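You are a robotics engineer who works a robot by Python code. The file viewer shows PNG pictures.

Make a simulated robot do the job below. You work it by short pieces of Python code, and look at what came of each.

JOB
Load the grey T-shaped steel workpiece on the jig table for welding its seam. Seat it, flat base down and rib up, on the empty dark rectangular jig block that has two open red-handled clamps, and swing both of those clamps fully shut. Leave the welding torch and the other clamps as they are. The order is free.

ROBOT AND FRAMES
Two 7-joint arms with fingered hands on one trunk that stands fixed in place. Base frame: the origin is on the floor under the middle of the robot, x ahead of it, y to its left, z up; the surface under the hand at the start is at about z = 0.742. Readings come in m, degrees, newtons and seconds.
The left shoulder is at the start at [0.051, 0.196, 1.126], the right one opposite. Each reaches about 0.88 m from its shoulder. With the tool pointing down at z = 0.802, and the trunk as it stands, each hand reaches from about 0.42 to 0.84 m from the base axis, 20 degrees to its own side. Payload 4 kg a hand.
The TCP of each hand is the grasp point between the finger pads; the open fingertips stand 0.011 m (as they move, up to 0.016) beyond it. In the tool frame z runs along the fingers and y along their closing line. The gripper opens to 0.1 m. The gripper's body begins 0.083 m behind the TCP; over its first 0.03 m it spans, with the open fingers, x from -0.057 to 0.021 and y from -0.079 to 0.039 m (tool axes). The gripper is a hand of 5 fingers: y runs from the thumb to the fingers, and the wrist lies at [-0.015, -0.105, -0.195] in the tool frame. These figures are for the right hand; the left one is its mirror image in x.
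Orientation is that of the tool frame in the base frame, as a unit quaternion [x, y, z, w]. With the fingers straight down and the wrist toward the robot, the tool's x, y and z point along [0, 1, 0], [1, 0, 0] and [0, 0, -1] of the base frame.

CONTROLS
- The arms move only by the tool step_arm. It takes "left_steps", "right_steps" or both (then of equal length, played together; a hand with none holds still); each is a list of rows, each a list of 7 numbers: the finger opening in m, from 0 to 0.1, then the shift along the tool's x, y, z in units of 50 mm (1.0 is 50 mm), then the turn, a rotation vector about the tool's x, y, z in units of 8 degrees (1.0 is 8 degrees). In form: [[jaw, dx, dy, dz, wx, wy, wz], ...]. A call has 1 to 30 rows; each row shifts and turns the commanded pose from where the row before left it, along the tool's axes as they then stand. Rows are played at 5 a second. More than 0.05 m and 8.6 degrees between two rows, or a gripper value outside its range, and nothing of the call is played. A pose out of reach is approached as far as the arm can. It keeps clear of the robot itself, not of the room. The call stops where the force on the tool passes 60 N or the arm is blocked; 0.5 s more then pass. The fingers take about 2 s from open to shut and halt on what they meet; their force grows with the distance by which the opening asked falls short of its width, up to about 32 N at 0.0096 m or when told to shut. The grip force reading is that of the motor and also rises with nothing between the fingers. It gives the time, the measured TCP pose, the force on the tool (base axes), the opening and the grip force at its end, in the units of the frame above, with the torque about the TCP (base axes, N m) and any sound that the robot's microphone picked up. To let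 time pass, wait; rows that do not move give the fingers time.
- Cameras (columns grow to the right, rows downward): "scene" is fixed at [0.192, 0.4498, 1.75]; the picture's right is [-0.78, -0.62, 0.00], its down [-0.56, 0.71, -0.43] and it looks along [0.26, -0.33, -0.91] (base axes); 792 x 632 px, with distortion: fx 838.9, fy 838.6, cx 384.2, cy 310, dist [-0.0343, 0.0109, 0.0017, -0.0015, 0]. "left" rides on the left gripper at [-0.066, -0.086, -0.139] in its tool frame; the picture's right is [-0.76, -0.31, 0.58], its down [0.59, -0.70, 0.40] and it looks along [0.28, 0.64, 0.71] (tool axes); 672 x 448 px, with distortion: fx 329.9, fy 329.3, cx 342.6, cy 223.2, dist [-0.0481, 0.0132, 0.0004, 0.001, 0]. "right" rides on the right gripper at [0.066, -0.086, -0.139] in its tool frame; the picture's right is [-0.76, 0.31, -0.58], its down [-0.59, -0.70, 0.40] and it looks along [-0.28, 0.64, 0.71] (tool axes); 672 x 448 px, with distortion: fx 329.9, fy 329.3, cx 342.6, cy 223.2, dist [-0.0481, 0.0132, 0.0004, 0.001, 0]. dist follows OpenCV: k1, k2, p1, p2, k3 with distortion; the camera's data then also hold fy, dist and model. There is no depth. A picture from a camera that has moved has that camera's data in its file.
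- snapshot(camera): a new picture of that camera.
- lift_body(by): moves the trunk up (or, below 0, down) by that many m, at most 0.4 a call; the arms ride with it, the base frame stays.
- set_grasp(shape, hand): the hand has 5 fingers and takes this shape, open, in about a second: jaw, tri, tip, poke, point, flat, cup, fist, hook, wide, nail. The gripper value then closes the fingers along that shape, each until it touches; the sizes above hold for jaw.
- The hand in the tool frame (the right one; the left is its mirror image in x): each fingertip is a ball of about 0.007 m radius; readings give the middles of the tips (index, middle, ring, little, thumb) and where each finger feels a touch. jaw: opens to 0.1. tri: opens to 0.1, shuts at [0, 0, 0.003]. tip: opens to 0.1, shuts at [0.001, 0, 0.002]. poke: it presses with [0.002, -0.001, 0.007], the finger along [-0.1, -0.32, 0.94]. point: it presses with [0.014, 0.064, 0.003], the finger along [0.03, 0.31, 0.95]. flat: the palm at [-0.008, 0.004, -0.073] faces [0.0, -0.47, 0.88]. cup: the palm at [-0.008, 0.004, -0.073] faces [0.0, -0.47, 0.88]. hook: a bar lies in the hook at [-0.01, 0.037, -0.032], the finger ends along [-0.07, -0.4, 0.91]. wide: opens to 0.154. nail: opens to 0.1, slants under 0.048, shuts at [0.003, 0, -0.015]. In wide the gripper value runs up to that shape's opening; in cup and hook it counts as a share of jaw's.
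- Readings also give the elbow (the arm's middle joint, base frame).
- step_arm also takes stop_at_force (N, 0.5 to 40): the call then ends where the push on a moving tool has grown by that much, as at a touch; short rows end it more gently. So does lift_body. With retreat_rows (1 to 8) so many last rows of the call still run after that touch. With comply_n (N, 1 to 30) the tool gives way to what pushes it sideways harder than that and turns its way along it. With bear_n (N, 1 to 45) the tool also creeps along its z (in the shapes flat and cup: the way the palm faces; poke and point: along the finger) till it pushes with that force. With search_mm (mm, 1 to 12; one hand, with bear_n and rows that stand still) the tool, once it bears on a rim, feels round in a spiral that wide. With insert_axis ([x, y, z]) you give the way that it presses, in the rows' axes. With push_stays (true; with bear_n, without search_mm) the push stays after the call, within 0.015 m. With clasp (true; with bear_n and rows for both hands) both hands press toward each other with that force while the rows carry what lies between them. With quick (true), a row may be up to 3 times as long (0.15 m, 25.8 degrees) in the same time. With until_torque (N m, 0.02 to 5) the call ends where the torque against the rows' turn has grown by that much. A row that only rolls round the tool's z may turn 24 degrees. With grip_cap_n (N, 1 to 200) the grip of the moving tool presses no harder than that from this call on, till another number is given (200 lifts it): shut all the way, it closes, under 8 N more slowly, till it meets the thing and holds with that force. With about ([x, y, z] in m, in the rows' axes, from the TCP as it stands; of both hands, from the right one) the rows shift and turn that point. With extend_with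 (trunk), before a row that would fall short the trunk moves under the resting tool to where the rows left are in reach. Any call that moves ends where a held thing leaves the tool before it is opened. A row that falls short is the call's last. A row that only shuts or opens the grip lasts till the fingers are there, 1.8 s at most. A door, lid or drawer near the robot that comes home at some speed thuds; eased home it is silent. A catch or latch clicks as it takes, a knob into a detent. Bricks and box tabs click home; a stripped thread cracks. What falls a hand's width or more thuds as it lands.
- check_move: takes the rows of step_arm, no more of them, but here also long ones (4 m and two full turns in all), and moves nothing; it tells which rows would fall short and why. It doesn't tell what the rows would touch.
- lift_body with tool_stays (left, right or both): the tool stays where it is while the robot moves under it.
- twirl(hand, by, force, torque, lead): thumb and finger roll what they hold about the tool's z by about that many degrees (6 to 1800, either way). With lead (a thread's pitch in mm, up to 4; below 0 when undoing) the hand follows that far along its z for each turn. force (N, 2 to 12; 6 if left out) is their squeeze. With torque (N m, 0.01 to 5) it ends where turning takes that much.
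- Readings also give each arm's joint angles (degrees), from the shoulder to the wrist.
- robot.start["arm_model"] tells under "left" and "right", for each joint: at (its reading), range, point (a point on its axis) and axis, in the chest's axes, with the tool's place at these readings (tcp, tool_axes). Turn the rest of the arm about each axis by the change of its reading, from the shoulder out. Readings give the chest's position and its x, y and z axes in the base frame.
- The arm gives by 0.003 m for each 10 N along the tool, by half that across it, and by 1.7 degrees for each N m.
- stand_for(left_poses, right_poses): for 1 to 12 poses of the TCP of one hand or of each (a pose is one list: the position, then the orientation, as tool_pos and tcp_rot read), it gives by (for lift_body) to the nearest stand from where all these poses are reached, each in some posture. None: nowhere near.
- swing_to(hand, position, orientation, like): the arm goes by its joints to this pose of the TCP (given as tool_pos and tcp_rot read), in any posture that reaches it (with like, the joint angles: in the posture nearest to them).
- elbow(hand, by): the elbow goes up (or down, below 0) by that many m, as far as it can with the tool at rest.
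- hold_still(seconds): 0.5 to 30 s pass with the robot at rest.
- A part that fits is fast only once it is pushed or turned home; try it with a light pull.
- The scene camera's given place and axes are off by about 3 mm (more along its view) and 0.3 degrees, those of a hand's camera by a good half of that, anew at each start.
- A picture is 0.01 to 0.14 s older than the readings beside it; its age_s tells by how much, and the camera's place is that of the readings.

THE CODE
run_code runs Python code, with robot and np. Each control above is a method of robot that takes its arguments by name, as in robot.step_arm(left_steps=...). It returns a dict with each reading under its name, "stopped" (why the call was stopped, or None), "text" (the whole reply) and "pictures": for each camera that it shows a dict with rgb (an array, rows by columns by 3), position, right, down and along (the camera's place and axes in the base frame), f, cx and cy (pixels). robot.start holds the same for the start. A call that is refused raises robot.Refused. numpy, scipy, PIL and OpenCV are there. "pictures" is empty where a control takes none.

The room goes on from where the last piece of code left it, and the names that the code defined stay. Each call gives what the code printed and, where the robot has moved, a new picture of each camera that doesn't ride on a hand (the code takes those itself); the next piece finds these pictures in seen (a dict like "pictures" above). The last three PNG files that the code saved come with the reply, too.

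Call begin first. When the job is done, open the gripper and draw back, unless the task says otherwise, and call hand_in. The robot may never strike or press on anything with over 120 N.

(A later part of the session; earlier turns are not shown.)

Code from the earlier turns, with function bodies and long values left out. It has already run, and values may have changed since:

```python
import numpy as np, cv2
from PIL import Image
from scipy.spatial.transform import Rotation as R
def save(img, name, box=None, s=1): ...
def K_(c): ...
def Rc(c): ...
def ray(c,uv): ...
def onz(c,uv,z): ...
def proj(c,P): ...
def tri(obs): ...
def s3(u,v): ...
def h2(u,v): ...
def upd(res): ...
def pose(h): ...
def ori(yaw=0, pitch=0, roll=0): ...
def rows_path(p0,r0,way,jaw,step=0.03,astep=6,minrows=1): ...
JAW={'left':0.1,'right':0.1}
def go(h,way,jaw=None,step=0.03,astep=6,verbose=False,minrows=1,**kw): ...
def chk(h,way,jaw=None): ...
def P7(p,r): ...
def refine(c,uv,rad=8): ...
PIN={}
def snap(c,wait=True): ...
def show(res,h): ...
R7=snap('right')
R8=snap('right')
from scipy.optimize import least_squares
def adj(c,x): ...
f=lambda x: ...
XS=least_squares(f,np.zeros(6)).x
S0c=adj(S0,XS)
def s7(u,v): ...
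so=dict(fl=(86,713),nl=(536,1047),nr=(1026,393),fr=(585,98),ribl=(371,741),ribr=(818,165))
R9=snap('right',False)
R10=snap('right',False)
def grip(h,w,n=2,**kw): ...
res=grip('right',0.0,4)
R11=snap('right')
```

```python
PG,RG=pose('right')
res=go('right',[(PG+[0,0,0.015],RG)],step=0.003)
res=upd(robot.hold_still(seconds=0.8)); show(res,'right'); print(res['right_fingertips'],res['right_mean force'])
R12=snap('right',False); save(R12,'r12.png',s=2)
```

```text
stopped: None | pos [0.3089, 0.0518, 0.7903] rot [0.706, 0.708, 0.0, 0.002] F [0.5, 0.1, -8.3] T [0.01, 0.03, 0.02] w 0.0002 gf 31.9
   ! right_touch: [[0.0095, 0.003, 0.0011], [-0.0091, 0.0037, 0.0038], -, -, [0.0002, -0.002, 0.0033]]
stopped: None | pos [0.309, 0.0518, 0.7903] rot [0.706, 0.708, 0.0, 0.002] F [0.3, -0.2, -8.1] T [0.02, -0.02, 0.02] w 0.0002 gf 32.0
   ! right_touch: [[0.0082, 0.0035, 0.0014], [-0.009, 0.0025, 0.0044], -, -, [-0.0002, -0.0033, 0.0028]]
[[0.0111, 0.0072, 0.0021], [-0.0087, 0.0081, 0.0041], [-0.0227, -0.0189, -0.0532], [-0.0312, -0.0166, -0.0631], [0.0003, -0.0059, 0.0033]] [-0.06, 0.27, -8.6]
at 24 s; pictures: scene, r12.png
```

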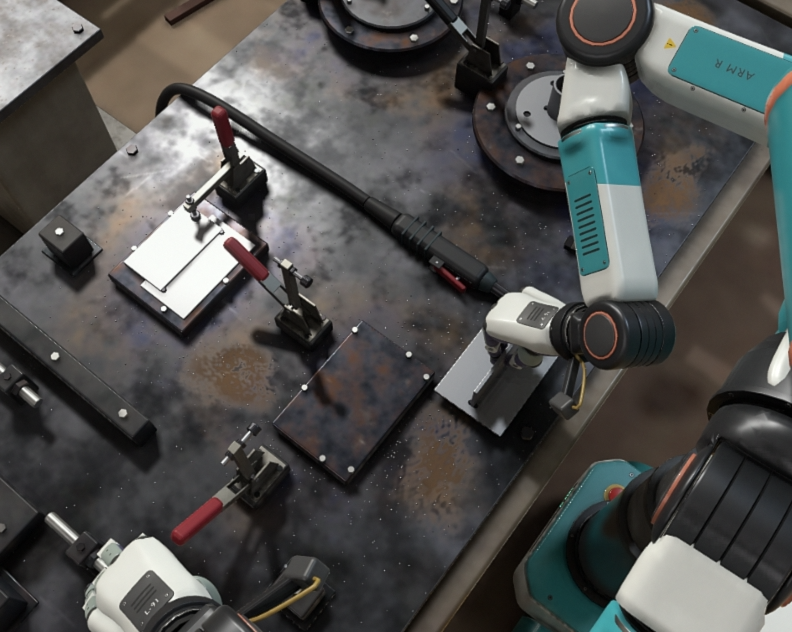

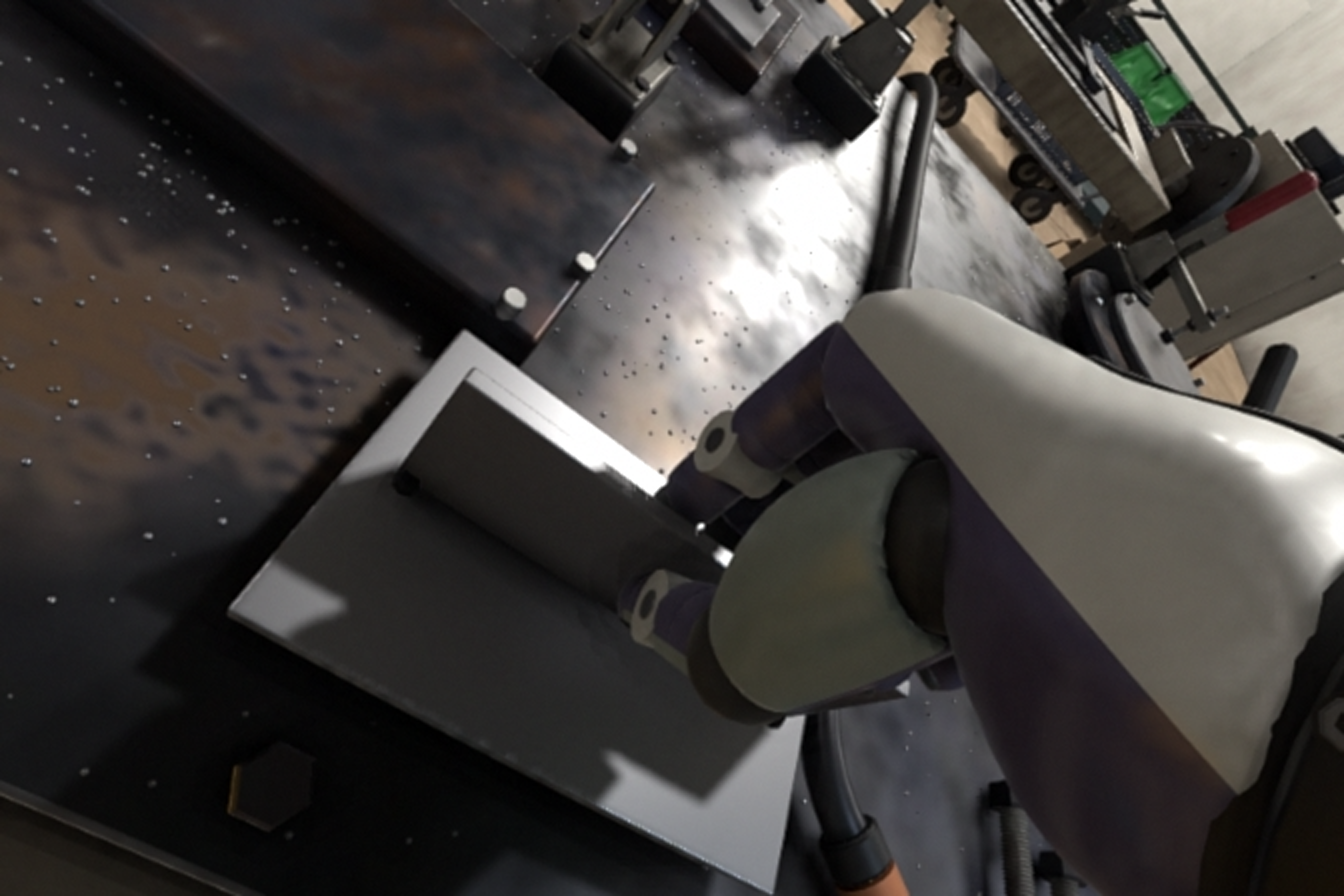

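```python
res=go('right',[(PG+[0,0,0.05],RG)],step=0.007)
res=go('right',[(PG+[0.12,0.15,0.05],RG)],step=0.01)
res=go('right',[(PG+[0.12,0.15,0.036],RG)],step=0.004)
res=upd(robot.hold_still(seconds=0.8)); show(res,'right'); print(res['right_fingertips'],res['right_mean force'])
R13=snap('right',False); save(R13,'r13.png',s=2)
S1=adj(snap('scene',False),XS); save(S1,'s.png',(260,300,460,500),5)
```

```text
stopped: None | pos [0.3079, 0.0507, 0.826] rot [0.706, 0.708, 0.0, 0.002] F [0.2, 0.0, -10.1] T [0.0, -0.04, 0.02] w 0.0002 gf 32.1
   ! right_touch: [[0.0093, 0.0023, 0.0026], [-0.0086, 0.002, 0.0036], -, -, [0.0006, -0.0025, 0.0035]]
stopped: None | pos [0.4296, 0.1995, 0.8265] rot [0.707, 0.708, 0.004, 0.002] F [-0.2, -0.3, -8.5] T [0.02, 0.0, -0.01] w 0.0002 gf 31.8
   ! right_touch: [[0.0079, 0.0026, 0.0022], [-0.0093, 0.002, 0.0041], -, -, [0.0003, -0.002, 0.0028]]
stopped: None | pos [0.4307, 0.2013, 0.8133] rot [0.708, 0.706, 0.002, 0.006] F [0.1, -1.0, -8.9] T [0.03, 0.0, 0.02] w 0.0002 gf 32.2
   ! right_touch: [[0.0092, 0.0028, 0.0019], [-0.0086, 0.0027, 0.0042], -, -, [0.0005, -0.0024, 0.0028]]
stopped: None | pos [0.4307, 0.2014, 0.8136] rot [0.708, 0.707, 0.002, 0.005] F [0.2, 0.4, -8.3] T [-0.02, 0.03, 0.01] w 0.0002 gf 31.5
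   ! right_touch: [[0.009, 0.0021, 0.0016], [-0.0089, 0.0037, 0.0043], -, -, [0.0001, -0.002, 0.0028]]
[[0.0102, 0.0074, 0.0026], [-0.0092, 0.0063, 0.0042], [-0.0227, -0.0198, -0.0547], [-0.0313, -0.0171, -0.0634], [0.0003, -0.0059, 0.0033]] [-0.33, -0.18, -8.69]
at 32 s; pictures: scene, r13.png, s.png
```

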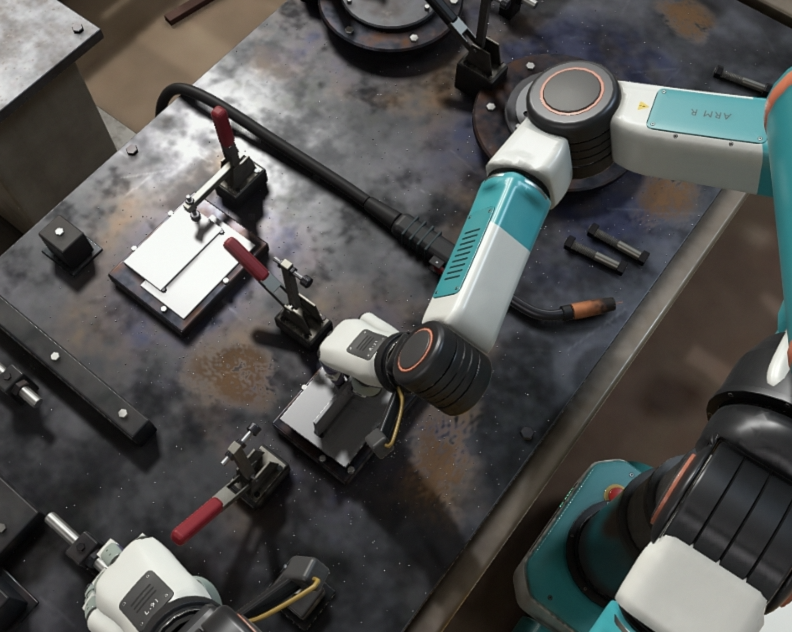

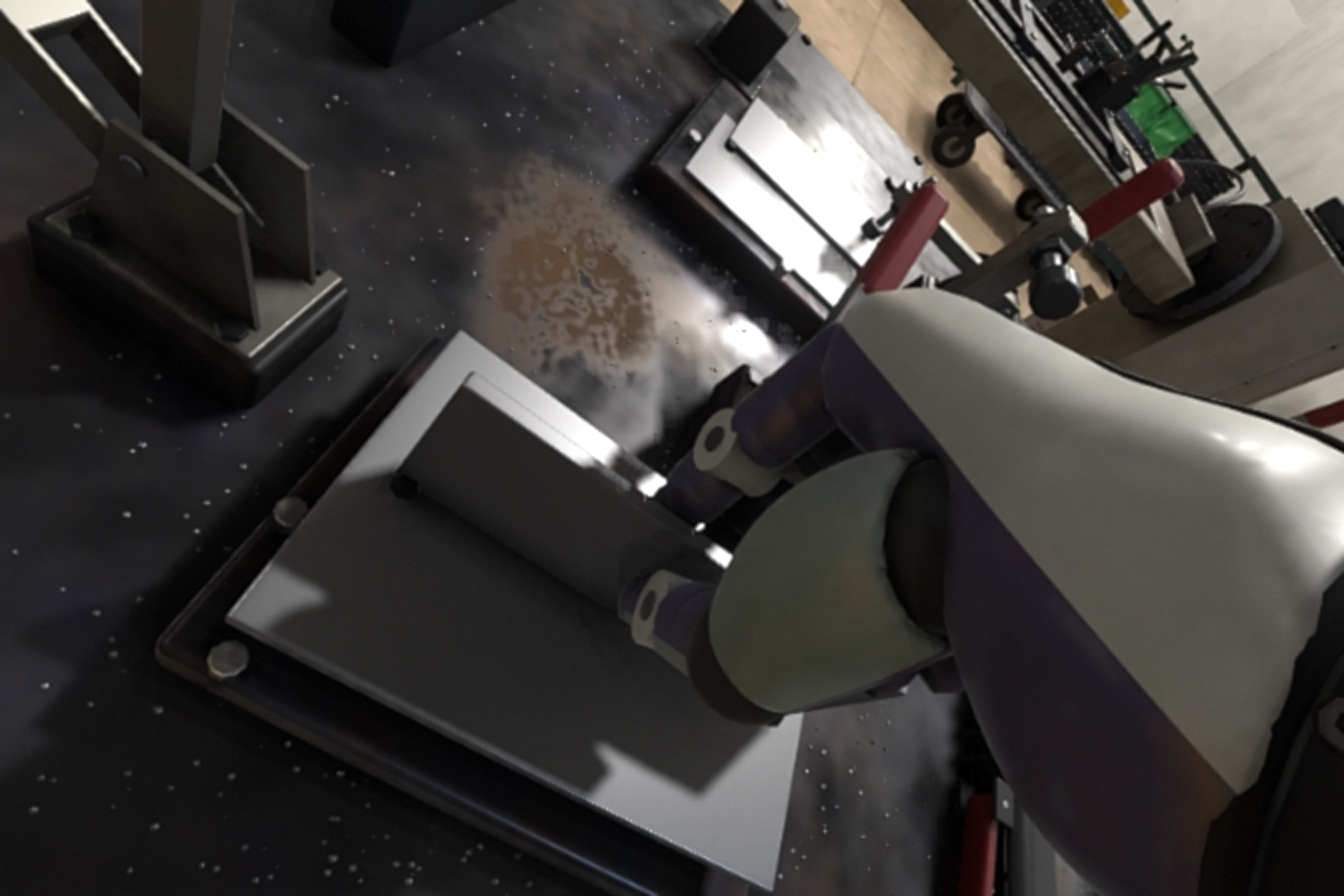

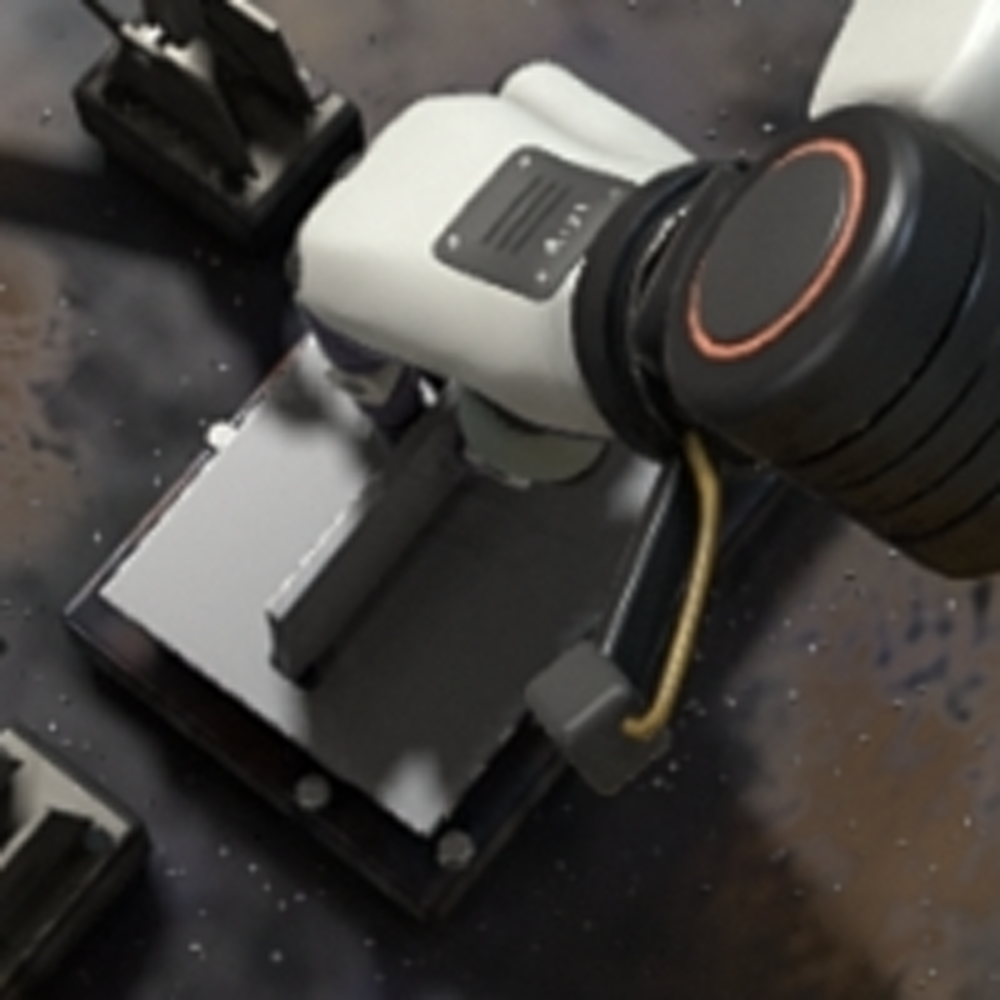

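```python
from scipy.ndimage import map_coordinates, gaussian_filter
# model in piece frame: origin middle of the base's top face
def seg(a,b,n): return np.linspace(a,b,n)
H=0.045
EDG_HAND=[([0.05,0.078,0],[0.05,0.025,0]),([0.048,0.08,0],[0.005,0.08,0]),([-0.028,0.08,0],[-0.048,0.08,0]),
          ([-0.05,0.078,0],[-0.05,0.066,0]),([-0.05,-0.01,0],[-0.05,-0.075,0]),([-0.048,-0.08,0],[-0.01,-0.08,0]),
          ([-0.0025,0.068,H],[-0.0025,0.035,H]),([-0.0025,0.07,H-0.003],[-0.0025,0.07,0.012])]
def xf(x,P): return R.from_rotvec(x[3:]).apply(np.array(P,float))+x[:3]
def edgeobs(c,x,edges,rad=4):
    g=gaussian_filter(cv2.cvtColor(c['rgb'],cv2.COLOR_RGB2GRAY).astype(float),0.6); out=[]
    for a,b in edges:
        P=seg(a,b,12); uv=proj(c,xf(x,P)); t=uv[-1]-uv[0]; t/=np.linalg.norm(t); n=np.array([-t[1],t[0]])
        s=np.arange(-rad,rad+.01,0.1)
        for Pi,u in zip(P,uv):
            q=u+s[:,None]*n
            if q[:,0].min()<0 or q[:,1].min()<0 or q[:,0].max()>g.shape[1]-1 or q[:,1].max()>g.shape[0]-1: continue
            v=map_coordinates(g,[q[:,1],q[:,0]],order=3,mode='nearest'); d=np.abs(np.gradient(v,0.1)); i=d.argmax()
            if d[i]>4 and 0<i<len(s)-1: out.append((Pi,q[i],n))
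    return out
def fitpiece(ces,x0,rads=(5,3,2)):
    x=np.array(x0,float)
    for rad in rads:
        ob=[(c,edgeobs(c,x,e,rad)) for c,e in ces]
        def f(x): return np.concatenate([np.sum((proj(c,xf(x,[o[0] for o in ob_]))-np.array([o[1] for o in ob_]))*np.array([o[2] for o in ob_]),1) for c,ob_ in ob])
        s=least_squares(f,x,loss='soft_l1',f_scale=0.4,x_scale=[.001]*3+[.01]*3); x=s.x
    print('pos',x[:3],'rot deg',np.degrees(x[3:]),'n',len(s.fun),'rms',np.sqrt(np.mean(s.fun**2)).round(2)); return x
def overlay(c,x,name,box=None,s=3,edges=None):
    a=cv2.resize(c['rgb'],None,fx=s,fy=s,interpolation=cv2.INTER_CUBIC)
    for e in edges or EDG_HAND:
        for u in proj(c,xf(x,seg(*e,8))): cv2.circle(a,tuple(int(round((v+.5)*s-.5)) for v in u),2,(255,0,0),-1)
    for p in PIN.values(): cv2.circle(a,tuple(int(round((v+.5)*s-.5)) for v in proj(c,p)[0]),2,(0,255,0),-1)
    if box: a=a[box[1]*s:box[3]*s,box[0]*s:box[2]*s]
    Image.fromarray(a).save(name)
x10=fitpiece([(R10,EDG_HAND)],[0.3078,0.051,0.747,0,0,0])
x11=fitpiece([(R11,EDG_HAND)],x10)
x12=fitpiece([(R12,EDG_HAND)],x11+[0,0,0.014,0,0,0])
x13=fitpiece([(R13,EDG_HAND)],x12+[0.122,0.15,0.022,0,0,0],(6,4,2))
overlay(R10,x10,'a.png',(60,130,440,448),4);overlay(R13,x13,'b.png',(60,130,440,448),4)
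```

```text
pos [0.3076 0.0516 0.7481] rot deg [0.0971 0.2366 0.0346] n 82 rms 0.23
pos [0.3076 0.0515 0.7481] rot deg [0.0929 0.2402 0.0151] n 83 rms 0.16
pos [0.3062 0.0512 0.763 ] rot deg [0.7058 1.2772 0.747 ] n 82 rms 0.15
pos [0.4257 0.2017 0.7859] rot deg [2.8056 3.2567 1.8442] n 87 rms 0.73
at 32 s; pictures: a.png, b.png
```

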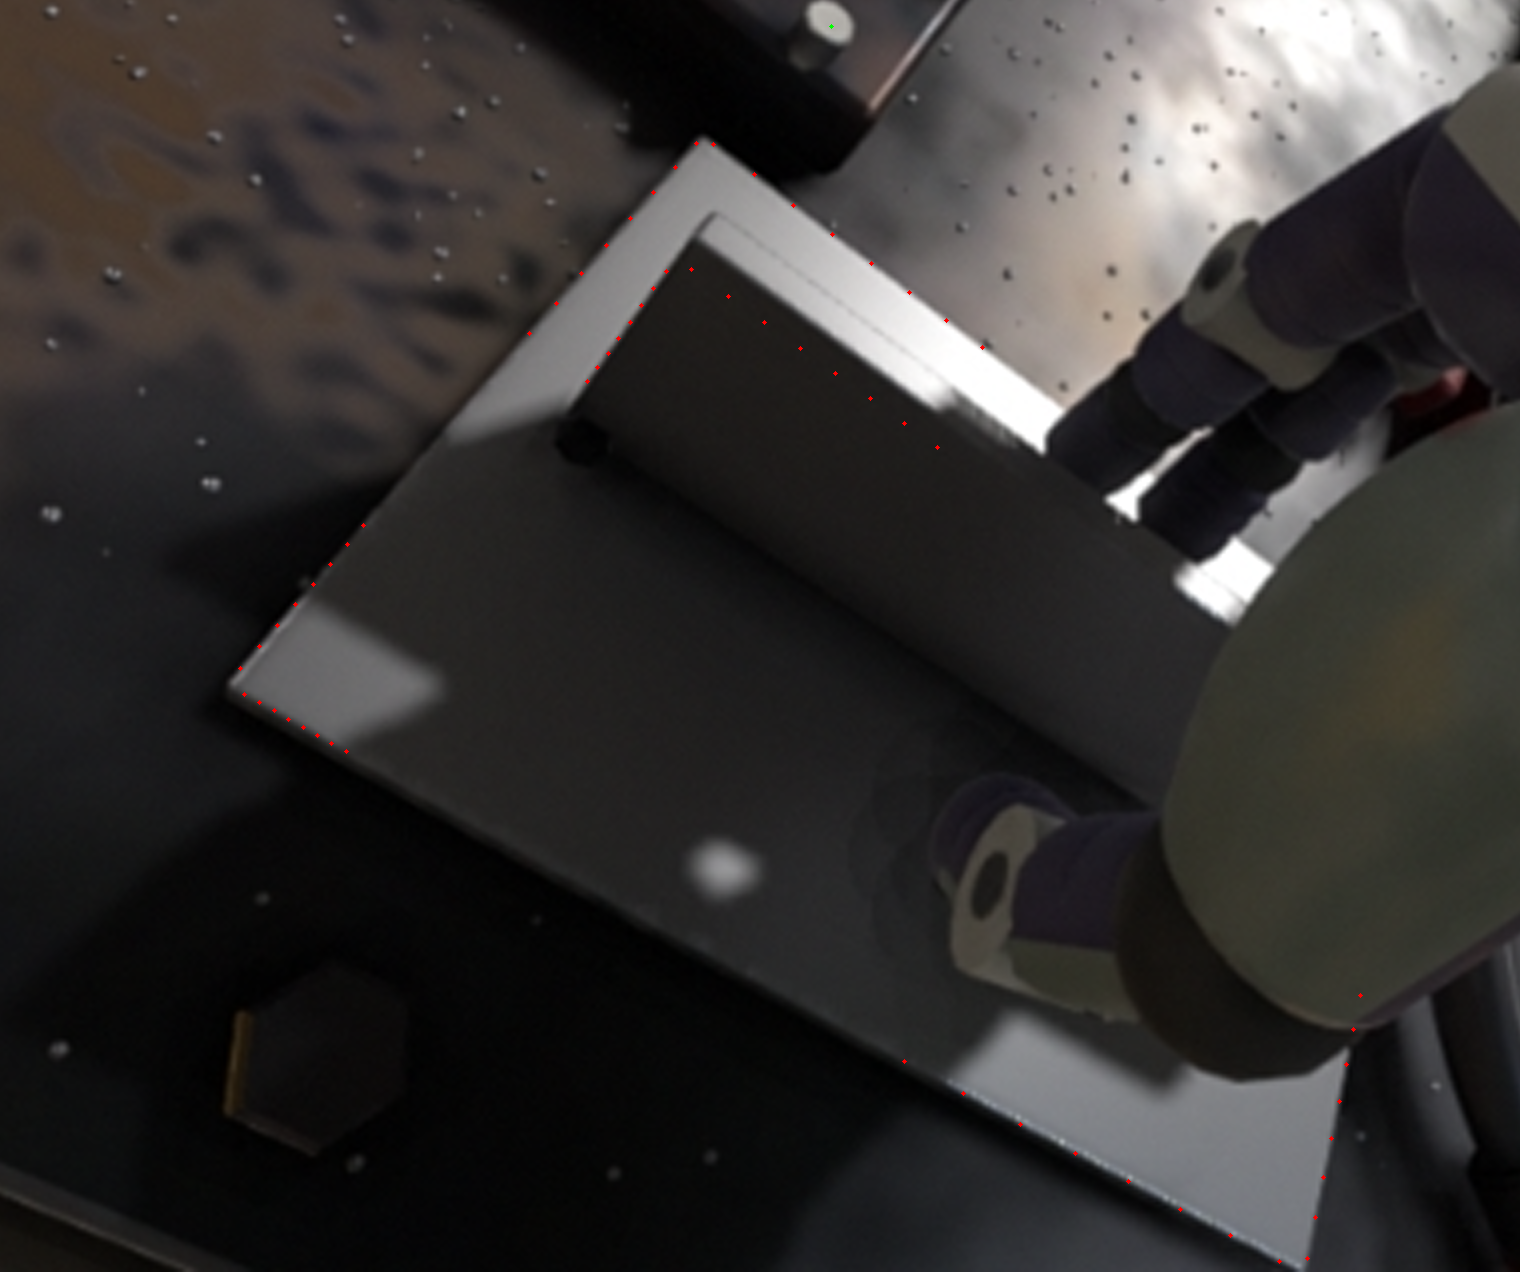

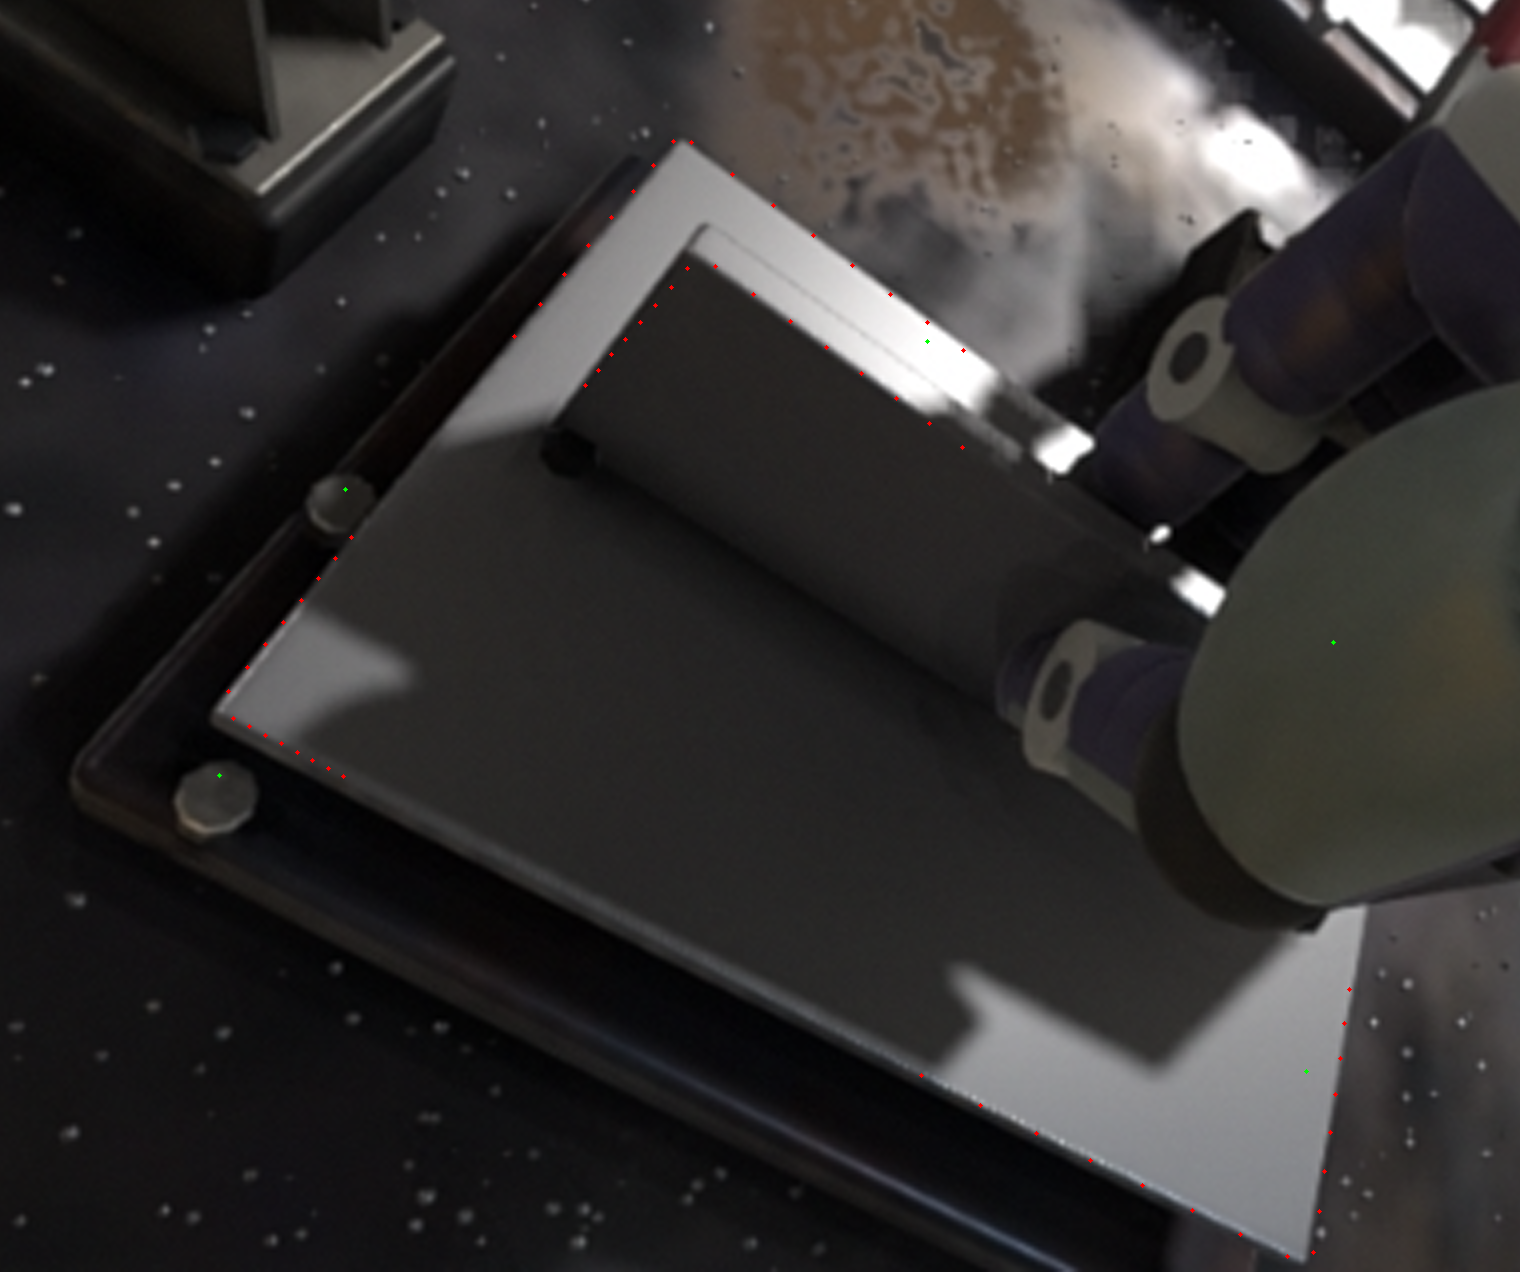

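```python
H=0.05
EDG_HAND[-2:]=[([-0.0025,0.068,H],[-0.0025,0.035,H]),([-0.0025,0.07,H-0.003],[-0.0025,0.07,0.012])]
x10=fitpiece([(R10,EDG_HAND)],[0.3078,0.051,0.747,0,0,0])
x11=fitpiece([(R11,EDG_HAND)],x10)
x12=fitpiece([(R12,EDG_HAND)],x11+[0,0,0.014,0,0,0])
x13=fitpiece([(R13,EDG_HAND)],x12+[0.122,0.15,0.022,0,0,0],(6,4,2))
EDG_SC=[([0.05,0.078,0],[0.05,0.035,0]),([0.048,0.08,0],[0.005,0.08,0]),([-0.035,0.08,0],[-0.048,0.08,0]),([-0.05,0.078,0],[-0.05,0.066,0])]
EDG_ALL=[([0.05,0.078,0],[0.05,-0.075,0]),([0.048,0.08,0],[-0.048,0.08,0]),([-0.05,0.078,0],[-0.05,-0.078,0]),([-0.048,-0.08,0],[-0.01,-0.08,0]),([0.048,-0.08,0],[0.015,-0.08,0]),([-0.0025,0.068,H],[-0.0025,-0.068,H])]
xs0=fitpiece([(S0c,EDG_ALL)],x10,(2,1.5))
print('pins in R13',onz(R13,(60+340/4-.5,130+502/4-.5),0.7695)-PIN['left'],onz(R13,(60+216/4-.5,130+798/4-.5),0.7695)-PIN['near_l'])
overlay(S1,x13,'a.png',(260,340,420,500),6,EDG_ALL); overlay(S0c,x10,'b.png',(420,290,580,450),6,EDG_ALL)
for c in (R9,R10,R11,R12):
    print([ (k,(onz(c,refine(c,proj(c,PIN[k])[0],11),0.7695)-PIN[k])[:2]) for k in('near_r','right','far_r')])
```

```text
pos [0.3075 0.0516 0.7482] rot deg [0.2141 0.4316 0.0556] n 93 rms 0.24
pos [0.3075 0.0515 0.7482] rot deg [0.1947 0.4259 0.0353] n 93 rms 0.17
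pos [0.3062 0.0512 0.763 ] rot deg [0.6666 1.2115 0.7387] n 93 rms 0.14
pos [0.4265 0.2018 0.7841] rot deg [0.7579 0.7399 1.3961] n 93 rms 0.22
pos [0.3078 0.0525 0.7493] rot deg [0.7405 0.0492 0.1037] n 72 rms 0.11
pins in R13 [-0.0017 -0.0005 -0.0001] [-0.0023 -0.0012  0.001 ]
[('near_r', array([-0.0008, -0.0005])), ('right', array([-0.001 , -0.0005])), ('far_r', array([-0.0011, -0.0007]))]
[('near_r', array([0.0008, 0.0007])), ('right', array([0.0011, 0.0006])), ('far_r', array([0.0013, 0.0005]))]
[('near_r', array([0.0007, 0.0007])), ('right', array([0.0011, 0.0005])), ('far_r', array([0.0013, 0.0009]))]
[('near_r', array([ 0.0004, -0.0002])), ('right', array([ 0.0004, -0.0004])), ('far_r', array([ 0.0004, -0.0002]))]
at 32 s; pictures: a.png, b.png
```

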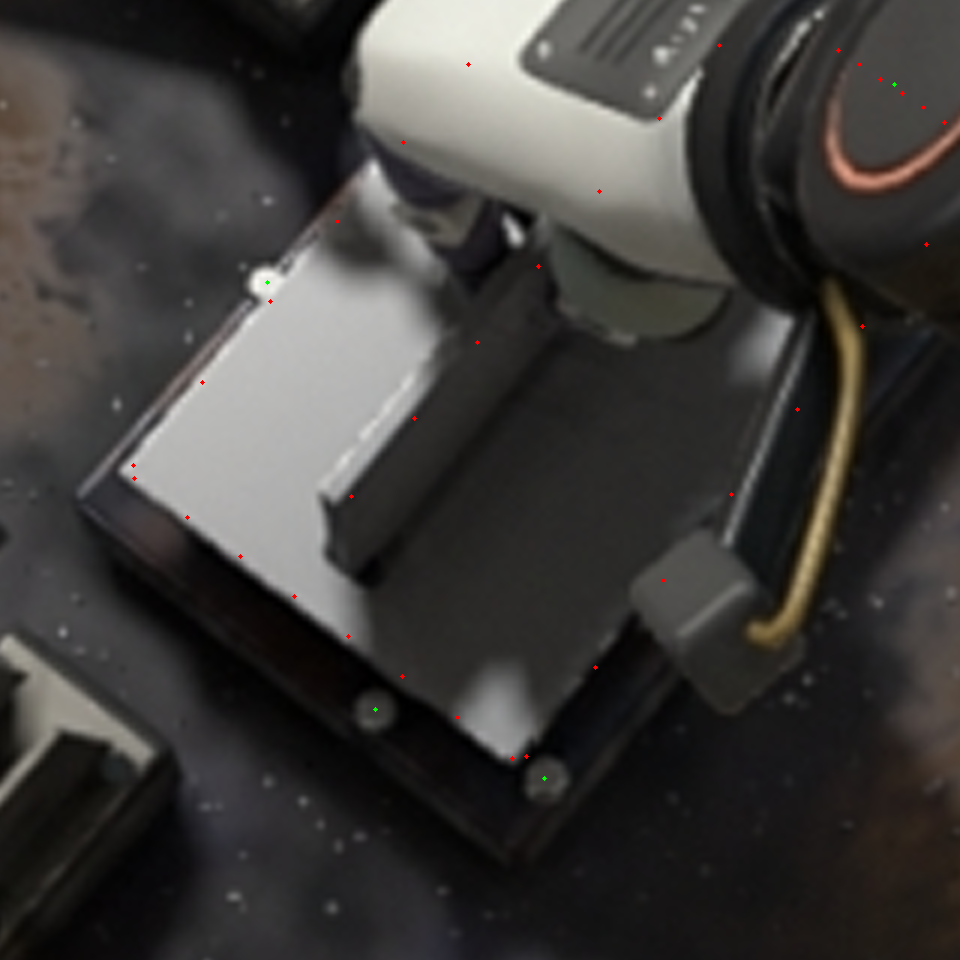

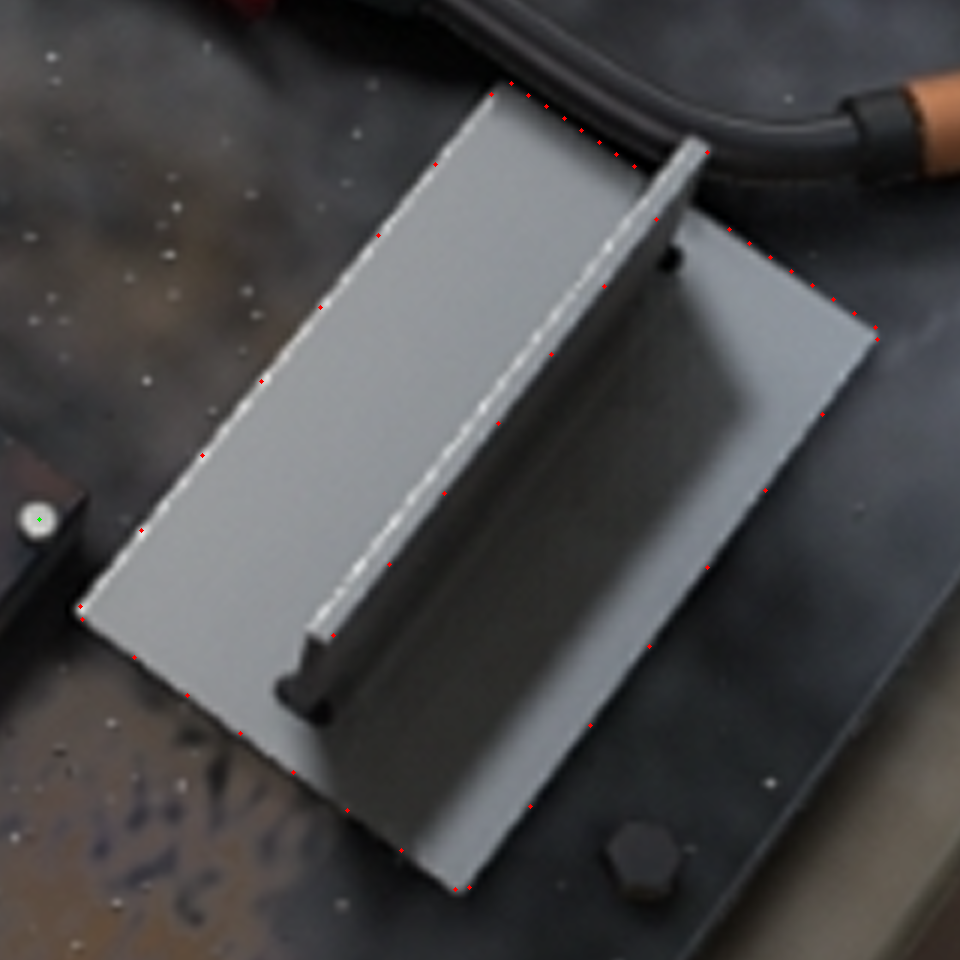

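```python
def rel(h,dp,drot=(0,0,0),about=None,**kw):
    p,r=pose(h); dR=R.from_rotvec(np.radians(drot))
    c=p if about is None else np.array(about)
    return go(h,[(c+dR.apply(p-c)+np.array(dp),dR*r)],**kw)
res=rel('right',[-0.0007,-0.0012,-0.006],(-0.55,-0.35,-1.35),about=[0.4285,0.2026,0.784],step=0.002)
res=upd(robot.hold_still(seconds=0.8)); show(res,'right'); print(res['right_mean force'])
R14=snap('right',False)
S2=adj(snap('scene',False),XS)
x14=fitpiece([(R14,EDG_HAND)],[0.426,0.2005,0.778,0,0,0],(6,4,2))
xs=fitpiece([(S2,EDG_SC),(R14,EDG_HAND)],x14,(3,2))
overlay(R14,x14,'a.png',(60,130,440,448),4);overlay(S2,x14,'b.png',(260,340,420,500),6,EDG_ALL)
```

```text
stopped: None | pos [0.4285, 0.2023, 0.8078] rot [0.714, 0.7, 0.0, 0.009] F [0.3, -0.2, -8.5] T [-0.01, 0.02, 0.05] w 0.0002 gf 32.0
   ! right_touch: [[0.0094, 0.0025, 0.0017], [-0.0089, 0.0026, 0.0039], -, -, [0.0003, -0.0015, 0.0025]]
stopped: None | pos [0.4289, 0.2025, 0.8074] rot [0.714, 0.7, 0.0, 0.009] F [0.1, 0.5, -8.8] T [0.02, 0.03, 0.02] w 0.0002 gf 31.9
   ! right_touch: [[0.0079, 0.0031, 0.0018], [-0.0093, 0.0029, 0.0042], -, -, [0.0001, -0.0018, 0.0037]]
[0.19, -0.02, -8.68]
pos [0.4272 0.2009 0.7774] rot deg [-0.0538  0.5674 -1.3446] n 90 rms 0.27
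pos [0.4272 0.2009 0.7774] rot deg [-0.117   0.5393 -1.3575] n 141 rms 0.49
at 34 s; pictures: scene, a.png, b.png
```

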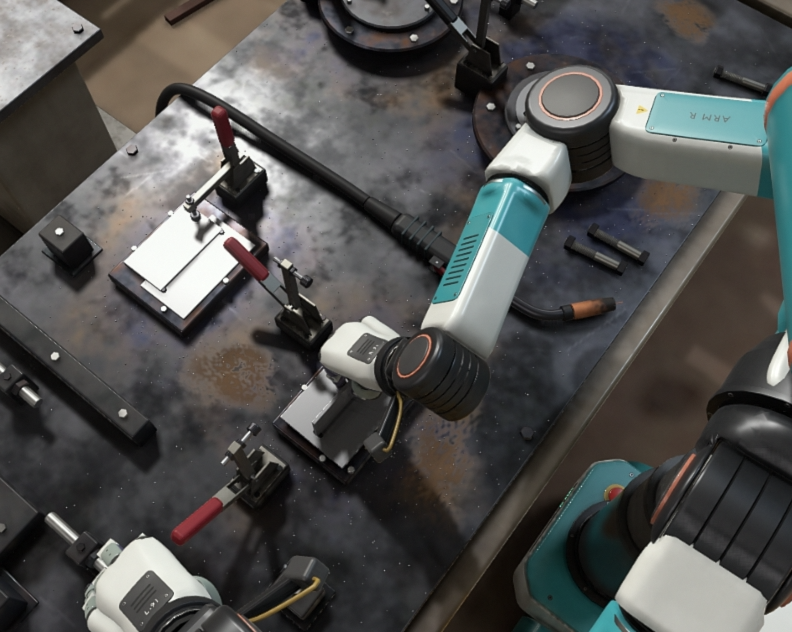

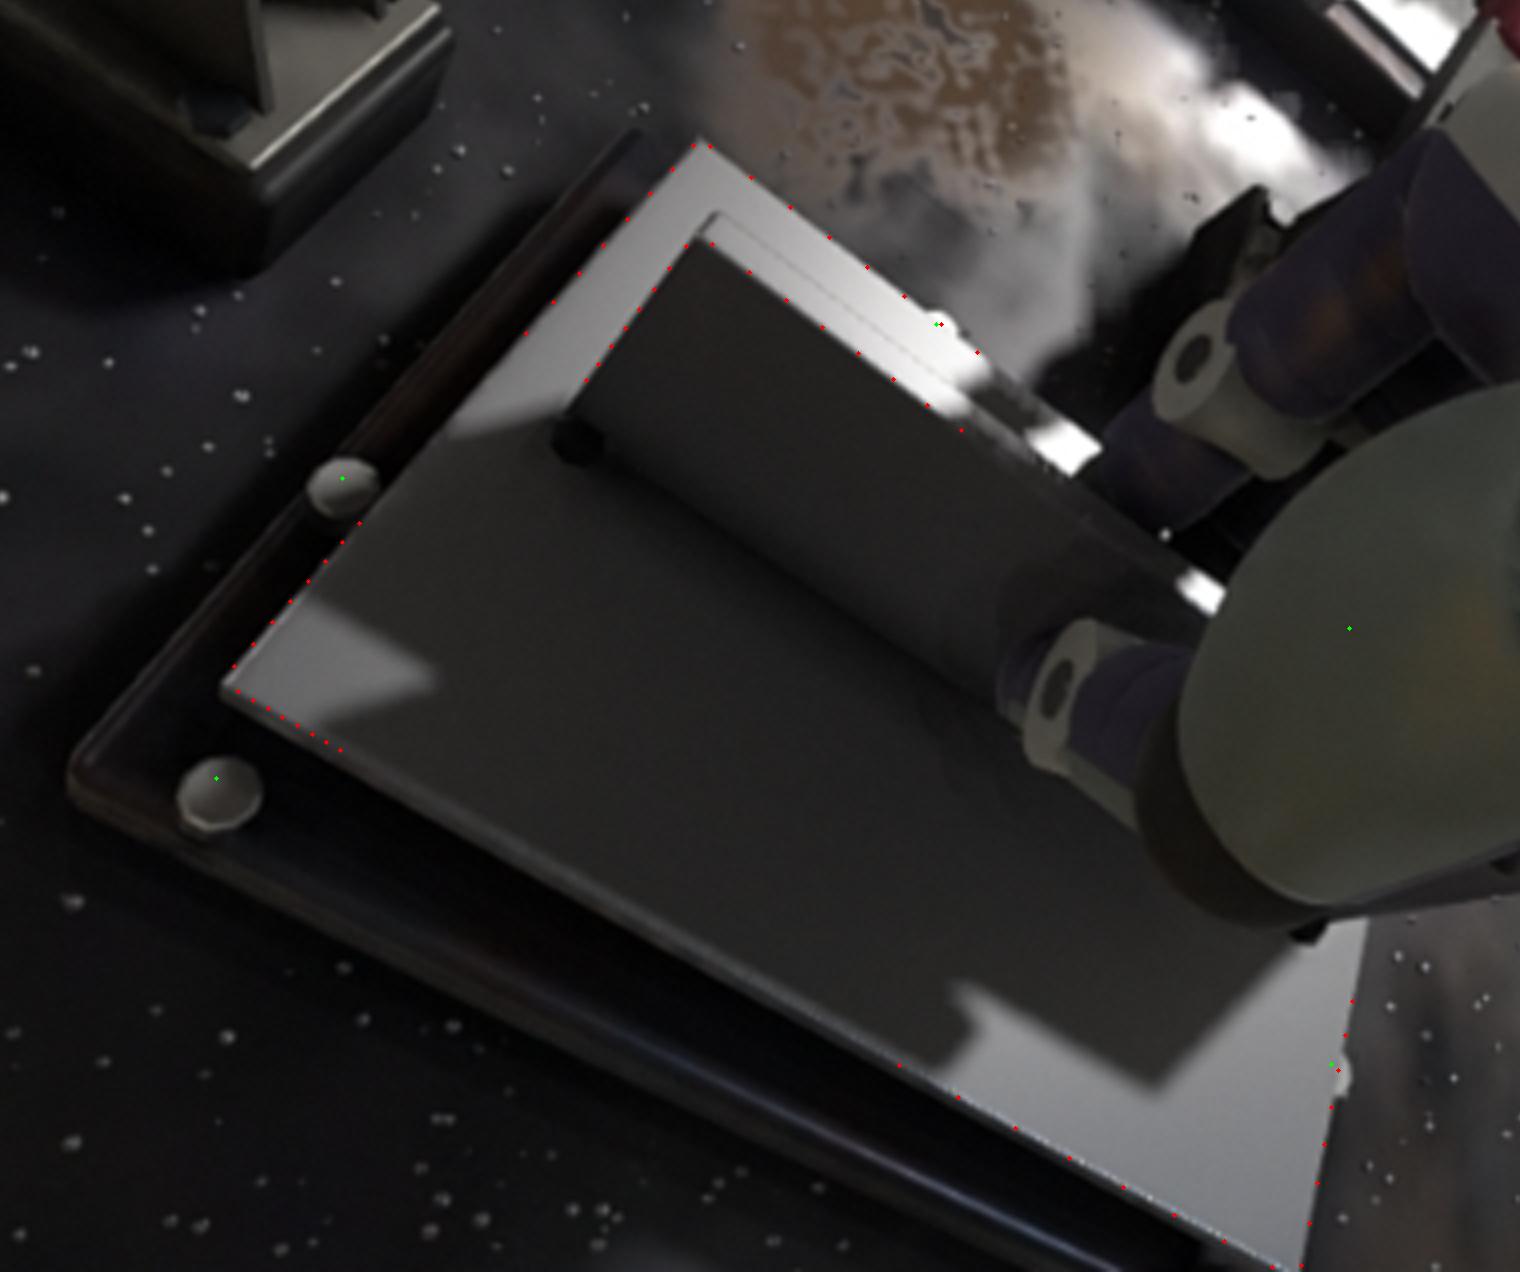

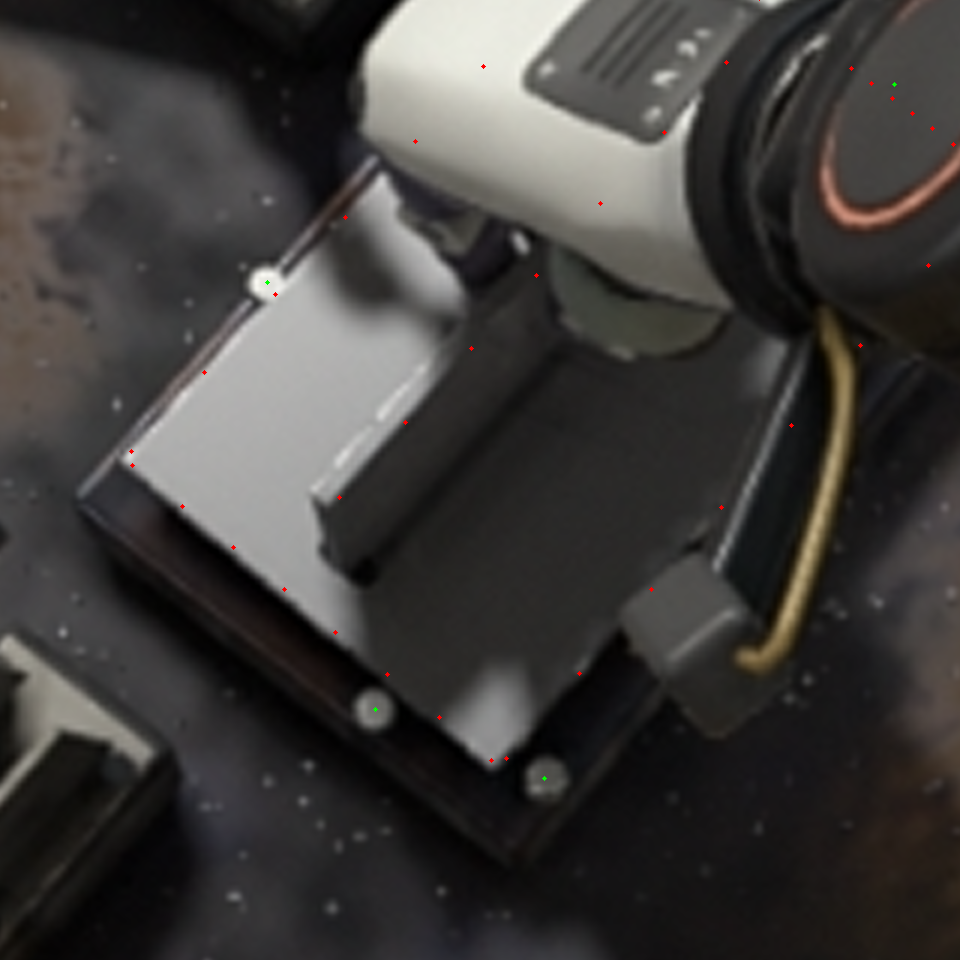

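```python
x=x14
for i in range(4):
    res=upd(robot.hold_still(seconds=0.5)); c=snap('right',False)
    x=fitpiece([(c,EDG_HAND)],x,(5,3,2)); print('   ',res['right_tool_pos'],res['right_tcp_rot'],res['right_fingertips'][:2],res['right_fingertips'][4])
```

```text
pos [0.4265 0.2011 0.7785] rot deg [ 0.6835  0.6186 -0.8315] n 90 rms 0.69
    [0.4289, 0.2025, 0.8074] [0.714, 0.7, 0.0, 0.009] [[0.0079, 0.0068, 0.0019], [-0.0092, 0.0063, 0.0042]] [0.0003, -0.0059, 0.0033]
pos [0.4264 0.2012 0.7787] rot deg [ 0.7911  0.6352 -0.6956] n 87 rms 0.54
    [0.429, 0.2025, 0.8074] [0.714, 0.7, 0.0, 0.009] [[0.0079, 0.0068, 0.0019], [-0.0092, 0.0063, 0.0042]] [0.0003, -0.0059, 0.0033]
pos [0.4265 0.2011 0.7786] rot deg [ 0.7055  0.6302 -0.7865] n 91 rms 0.7
    [0.429, 0.2025, 0.8074] [0.714, 0.7, 0.0, 0.009] [[0.0079, 0.0068, 0.0019], [-0.0092, 0.0063, 0.0042]] [0.0003, -0.0059, 0.0033]
pos [0.4264 0.2012 0.7787] rot deg [ 0.7848  0.6324 -0.6963] n 87 rms 0.54
    [0.4289, 0.2025, 0.8074] [0.714, 0.7, 0.0, 0.009] [[0.0079, 0.0068, 0.0019], [-0.0092, 0.0063, 0.0042]] [0.0003, -0.0059, 0.0033]
at 36 s; pictures: scene
```

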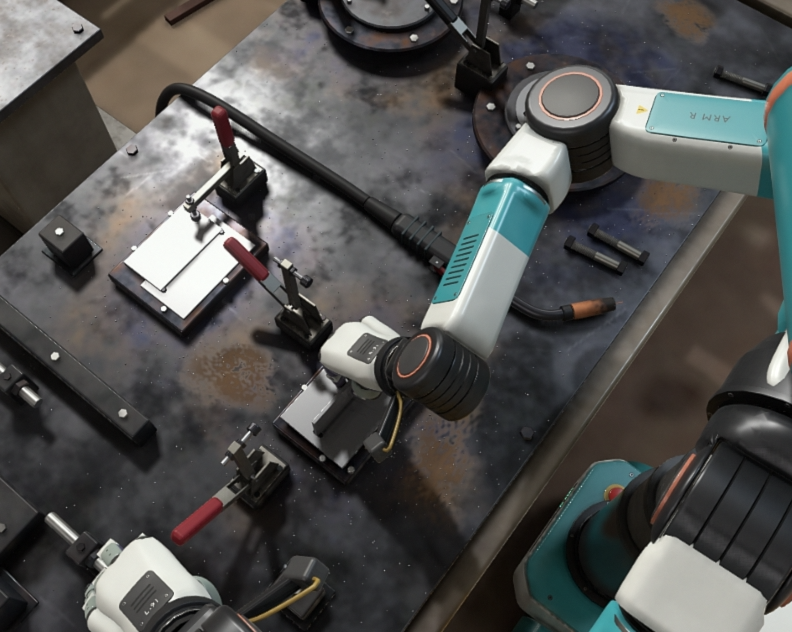

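```python
overlay(c,x,'a.png',(60,130,440,448),4)
d=np.clip(np.abs(c['rgb'].astype(int)-R14['rgb'].astype(int))*4,0,255).astype(np.uint8); save(d,'b.png',(60,130,440,448),3)
xx=fitpiece([(c,EDG_HAND)],x14,(2,1.5))
```

```text
pos [0.4273 0.2007 0.7774] rot deg [-0.0885  0.5655 -1.5769] n 92 rms 0.19
at 36 s; pictures: a.png, b.png
```

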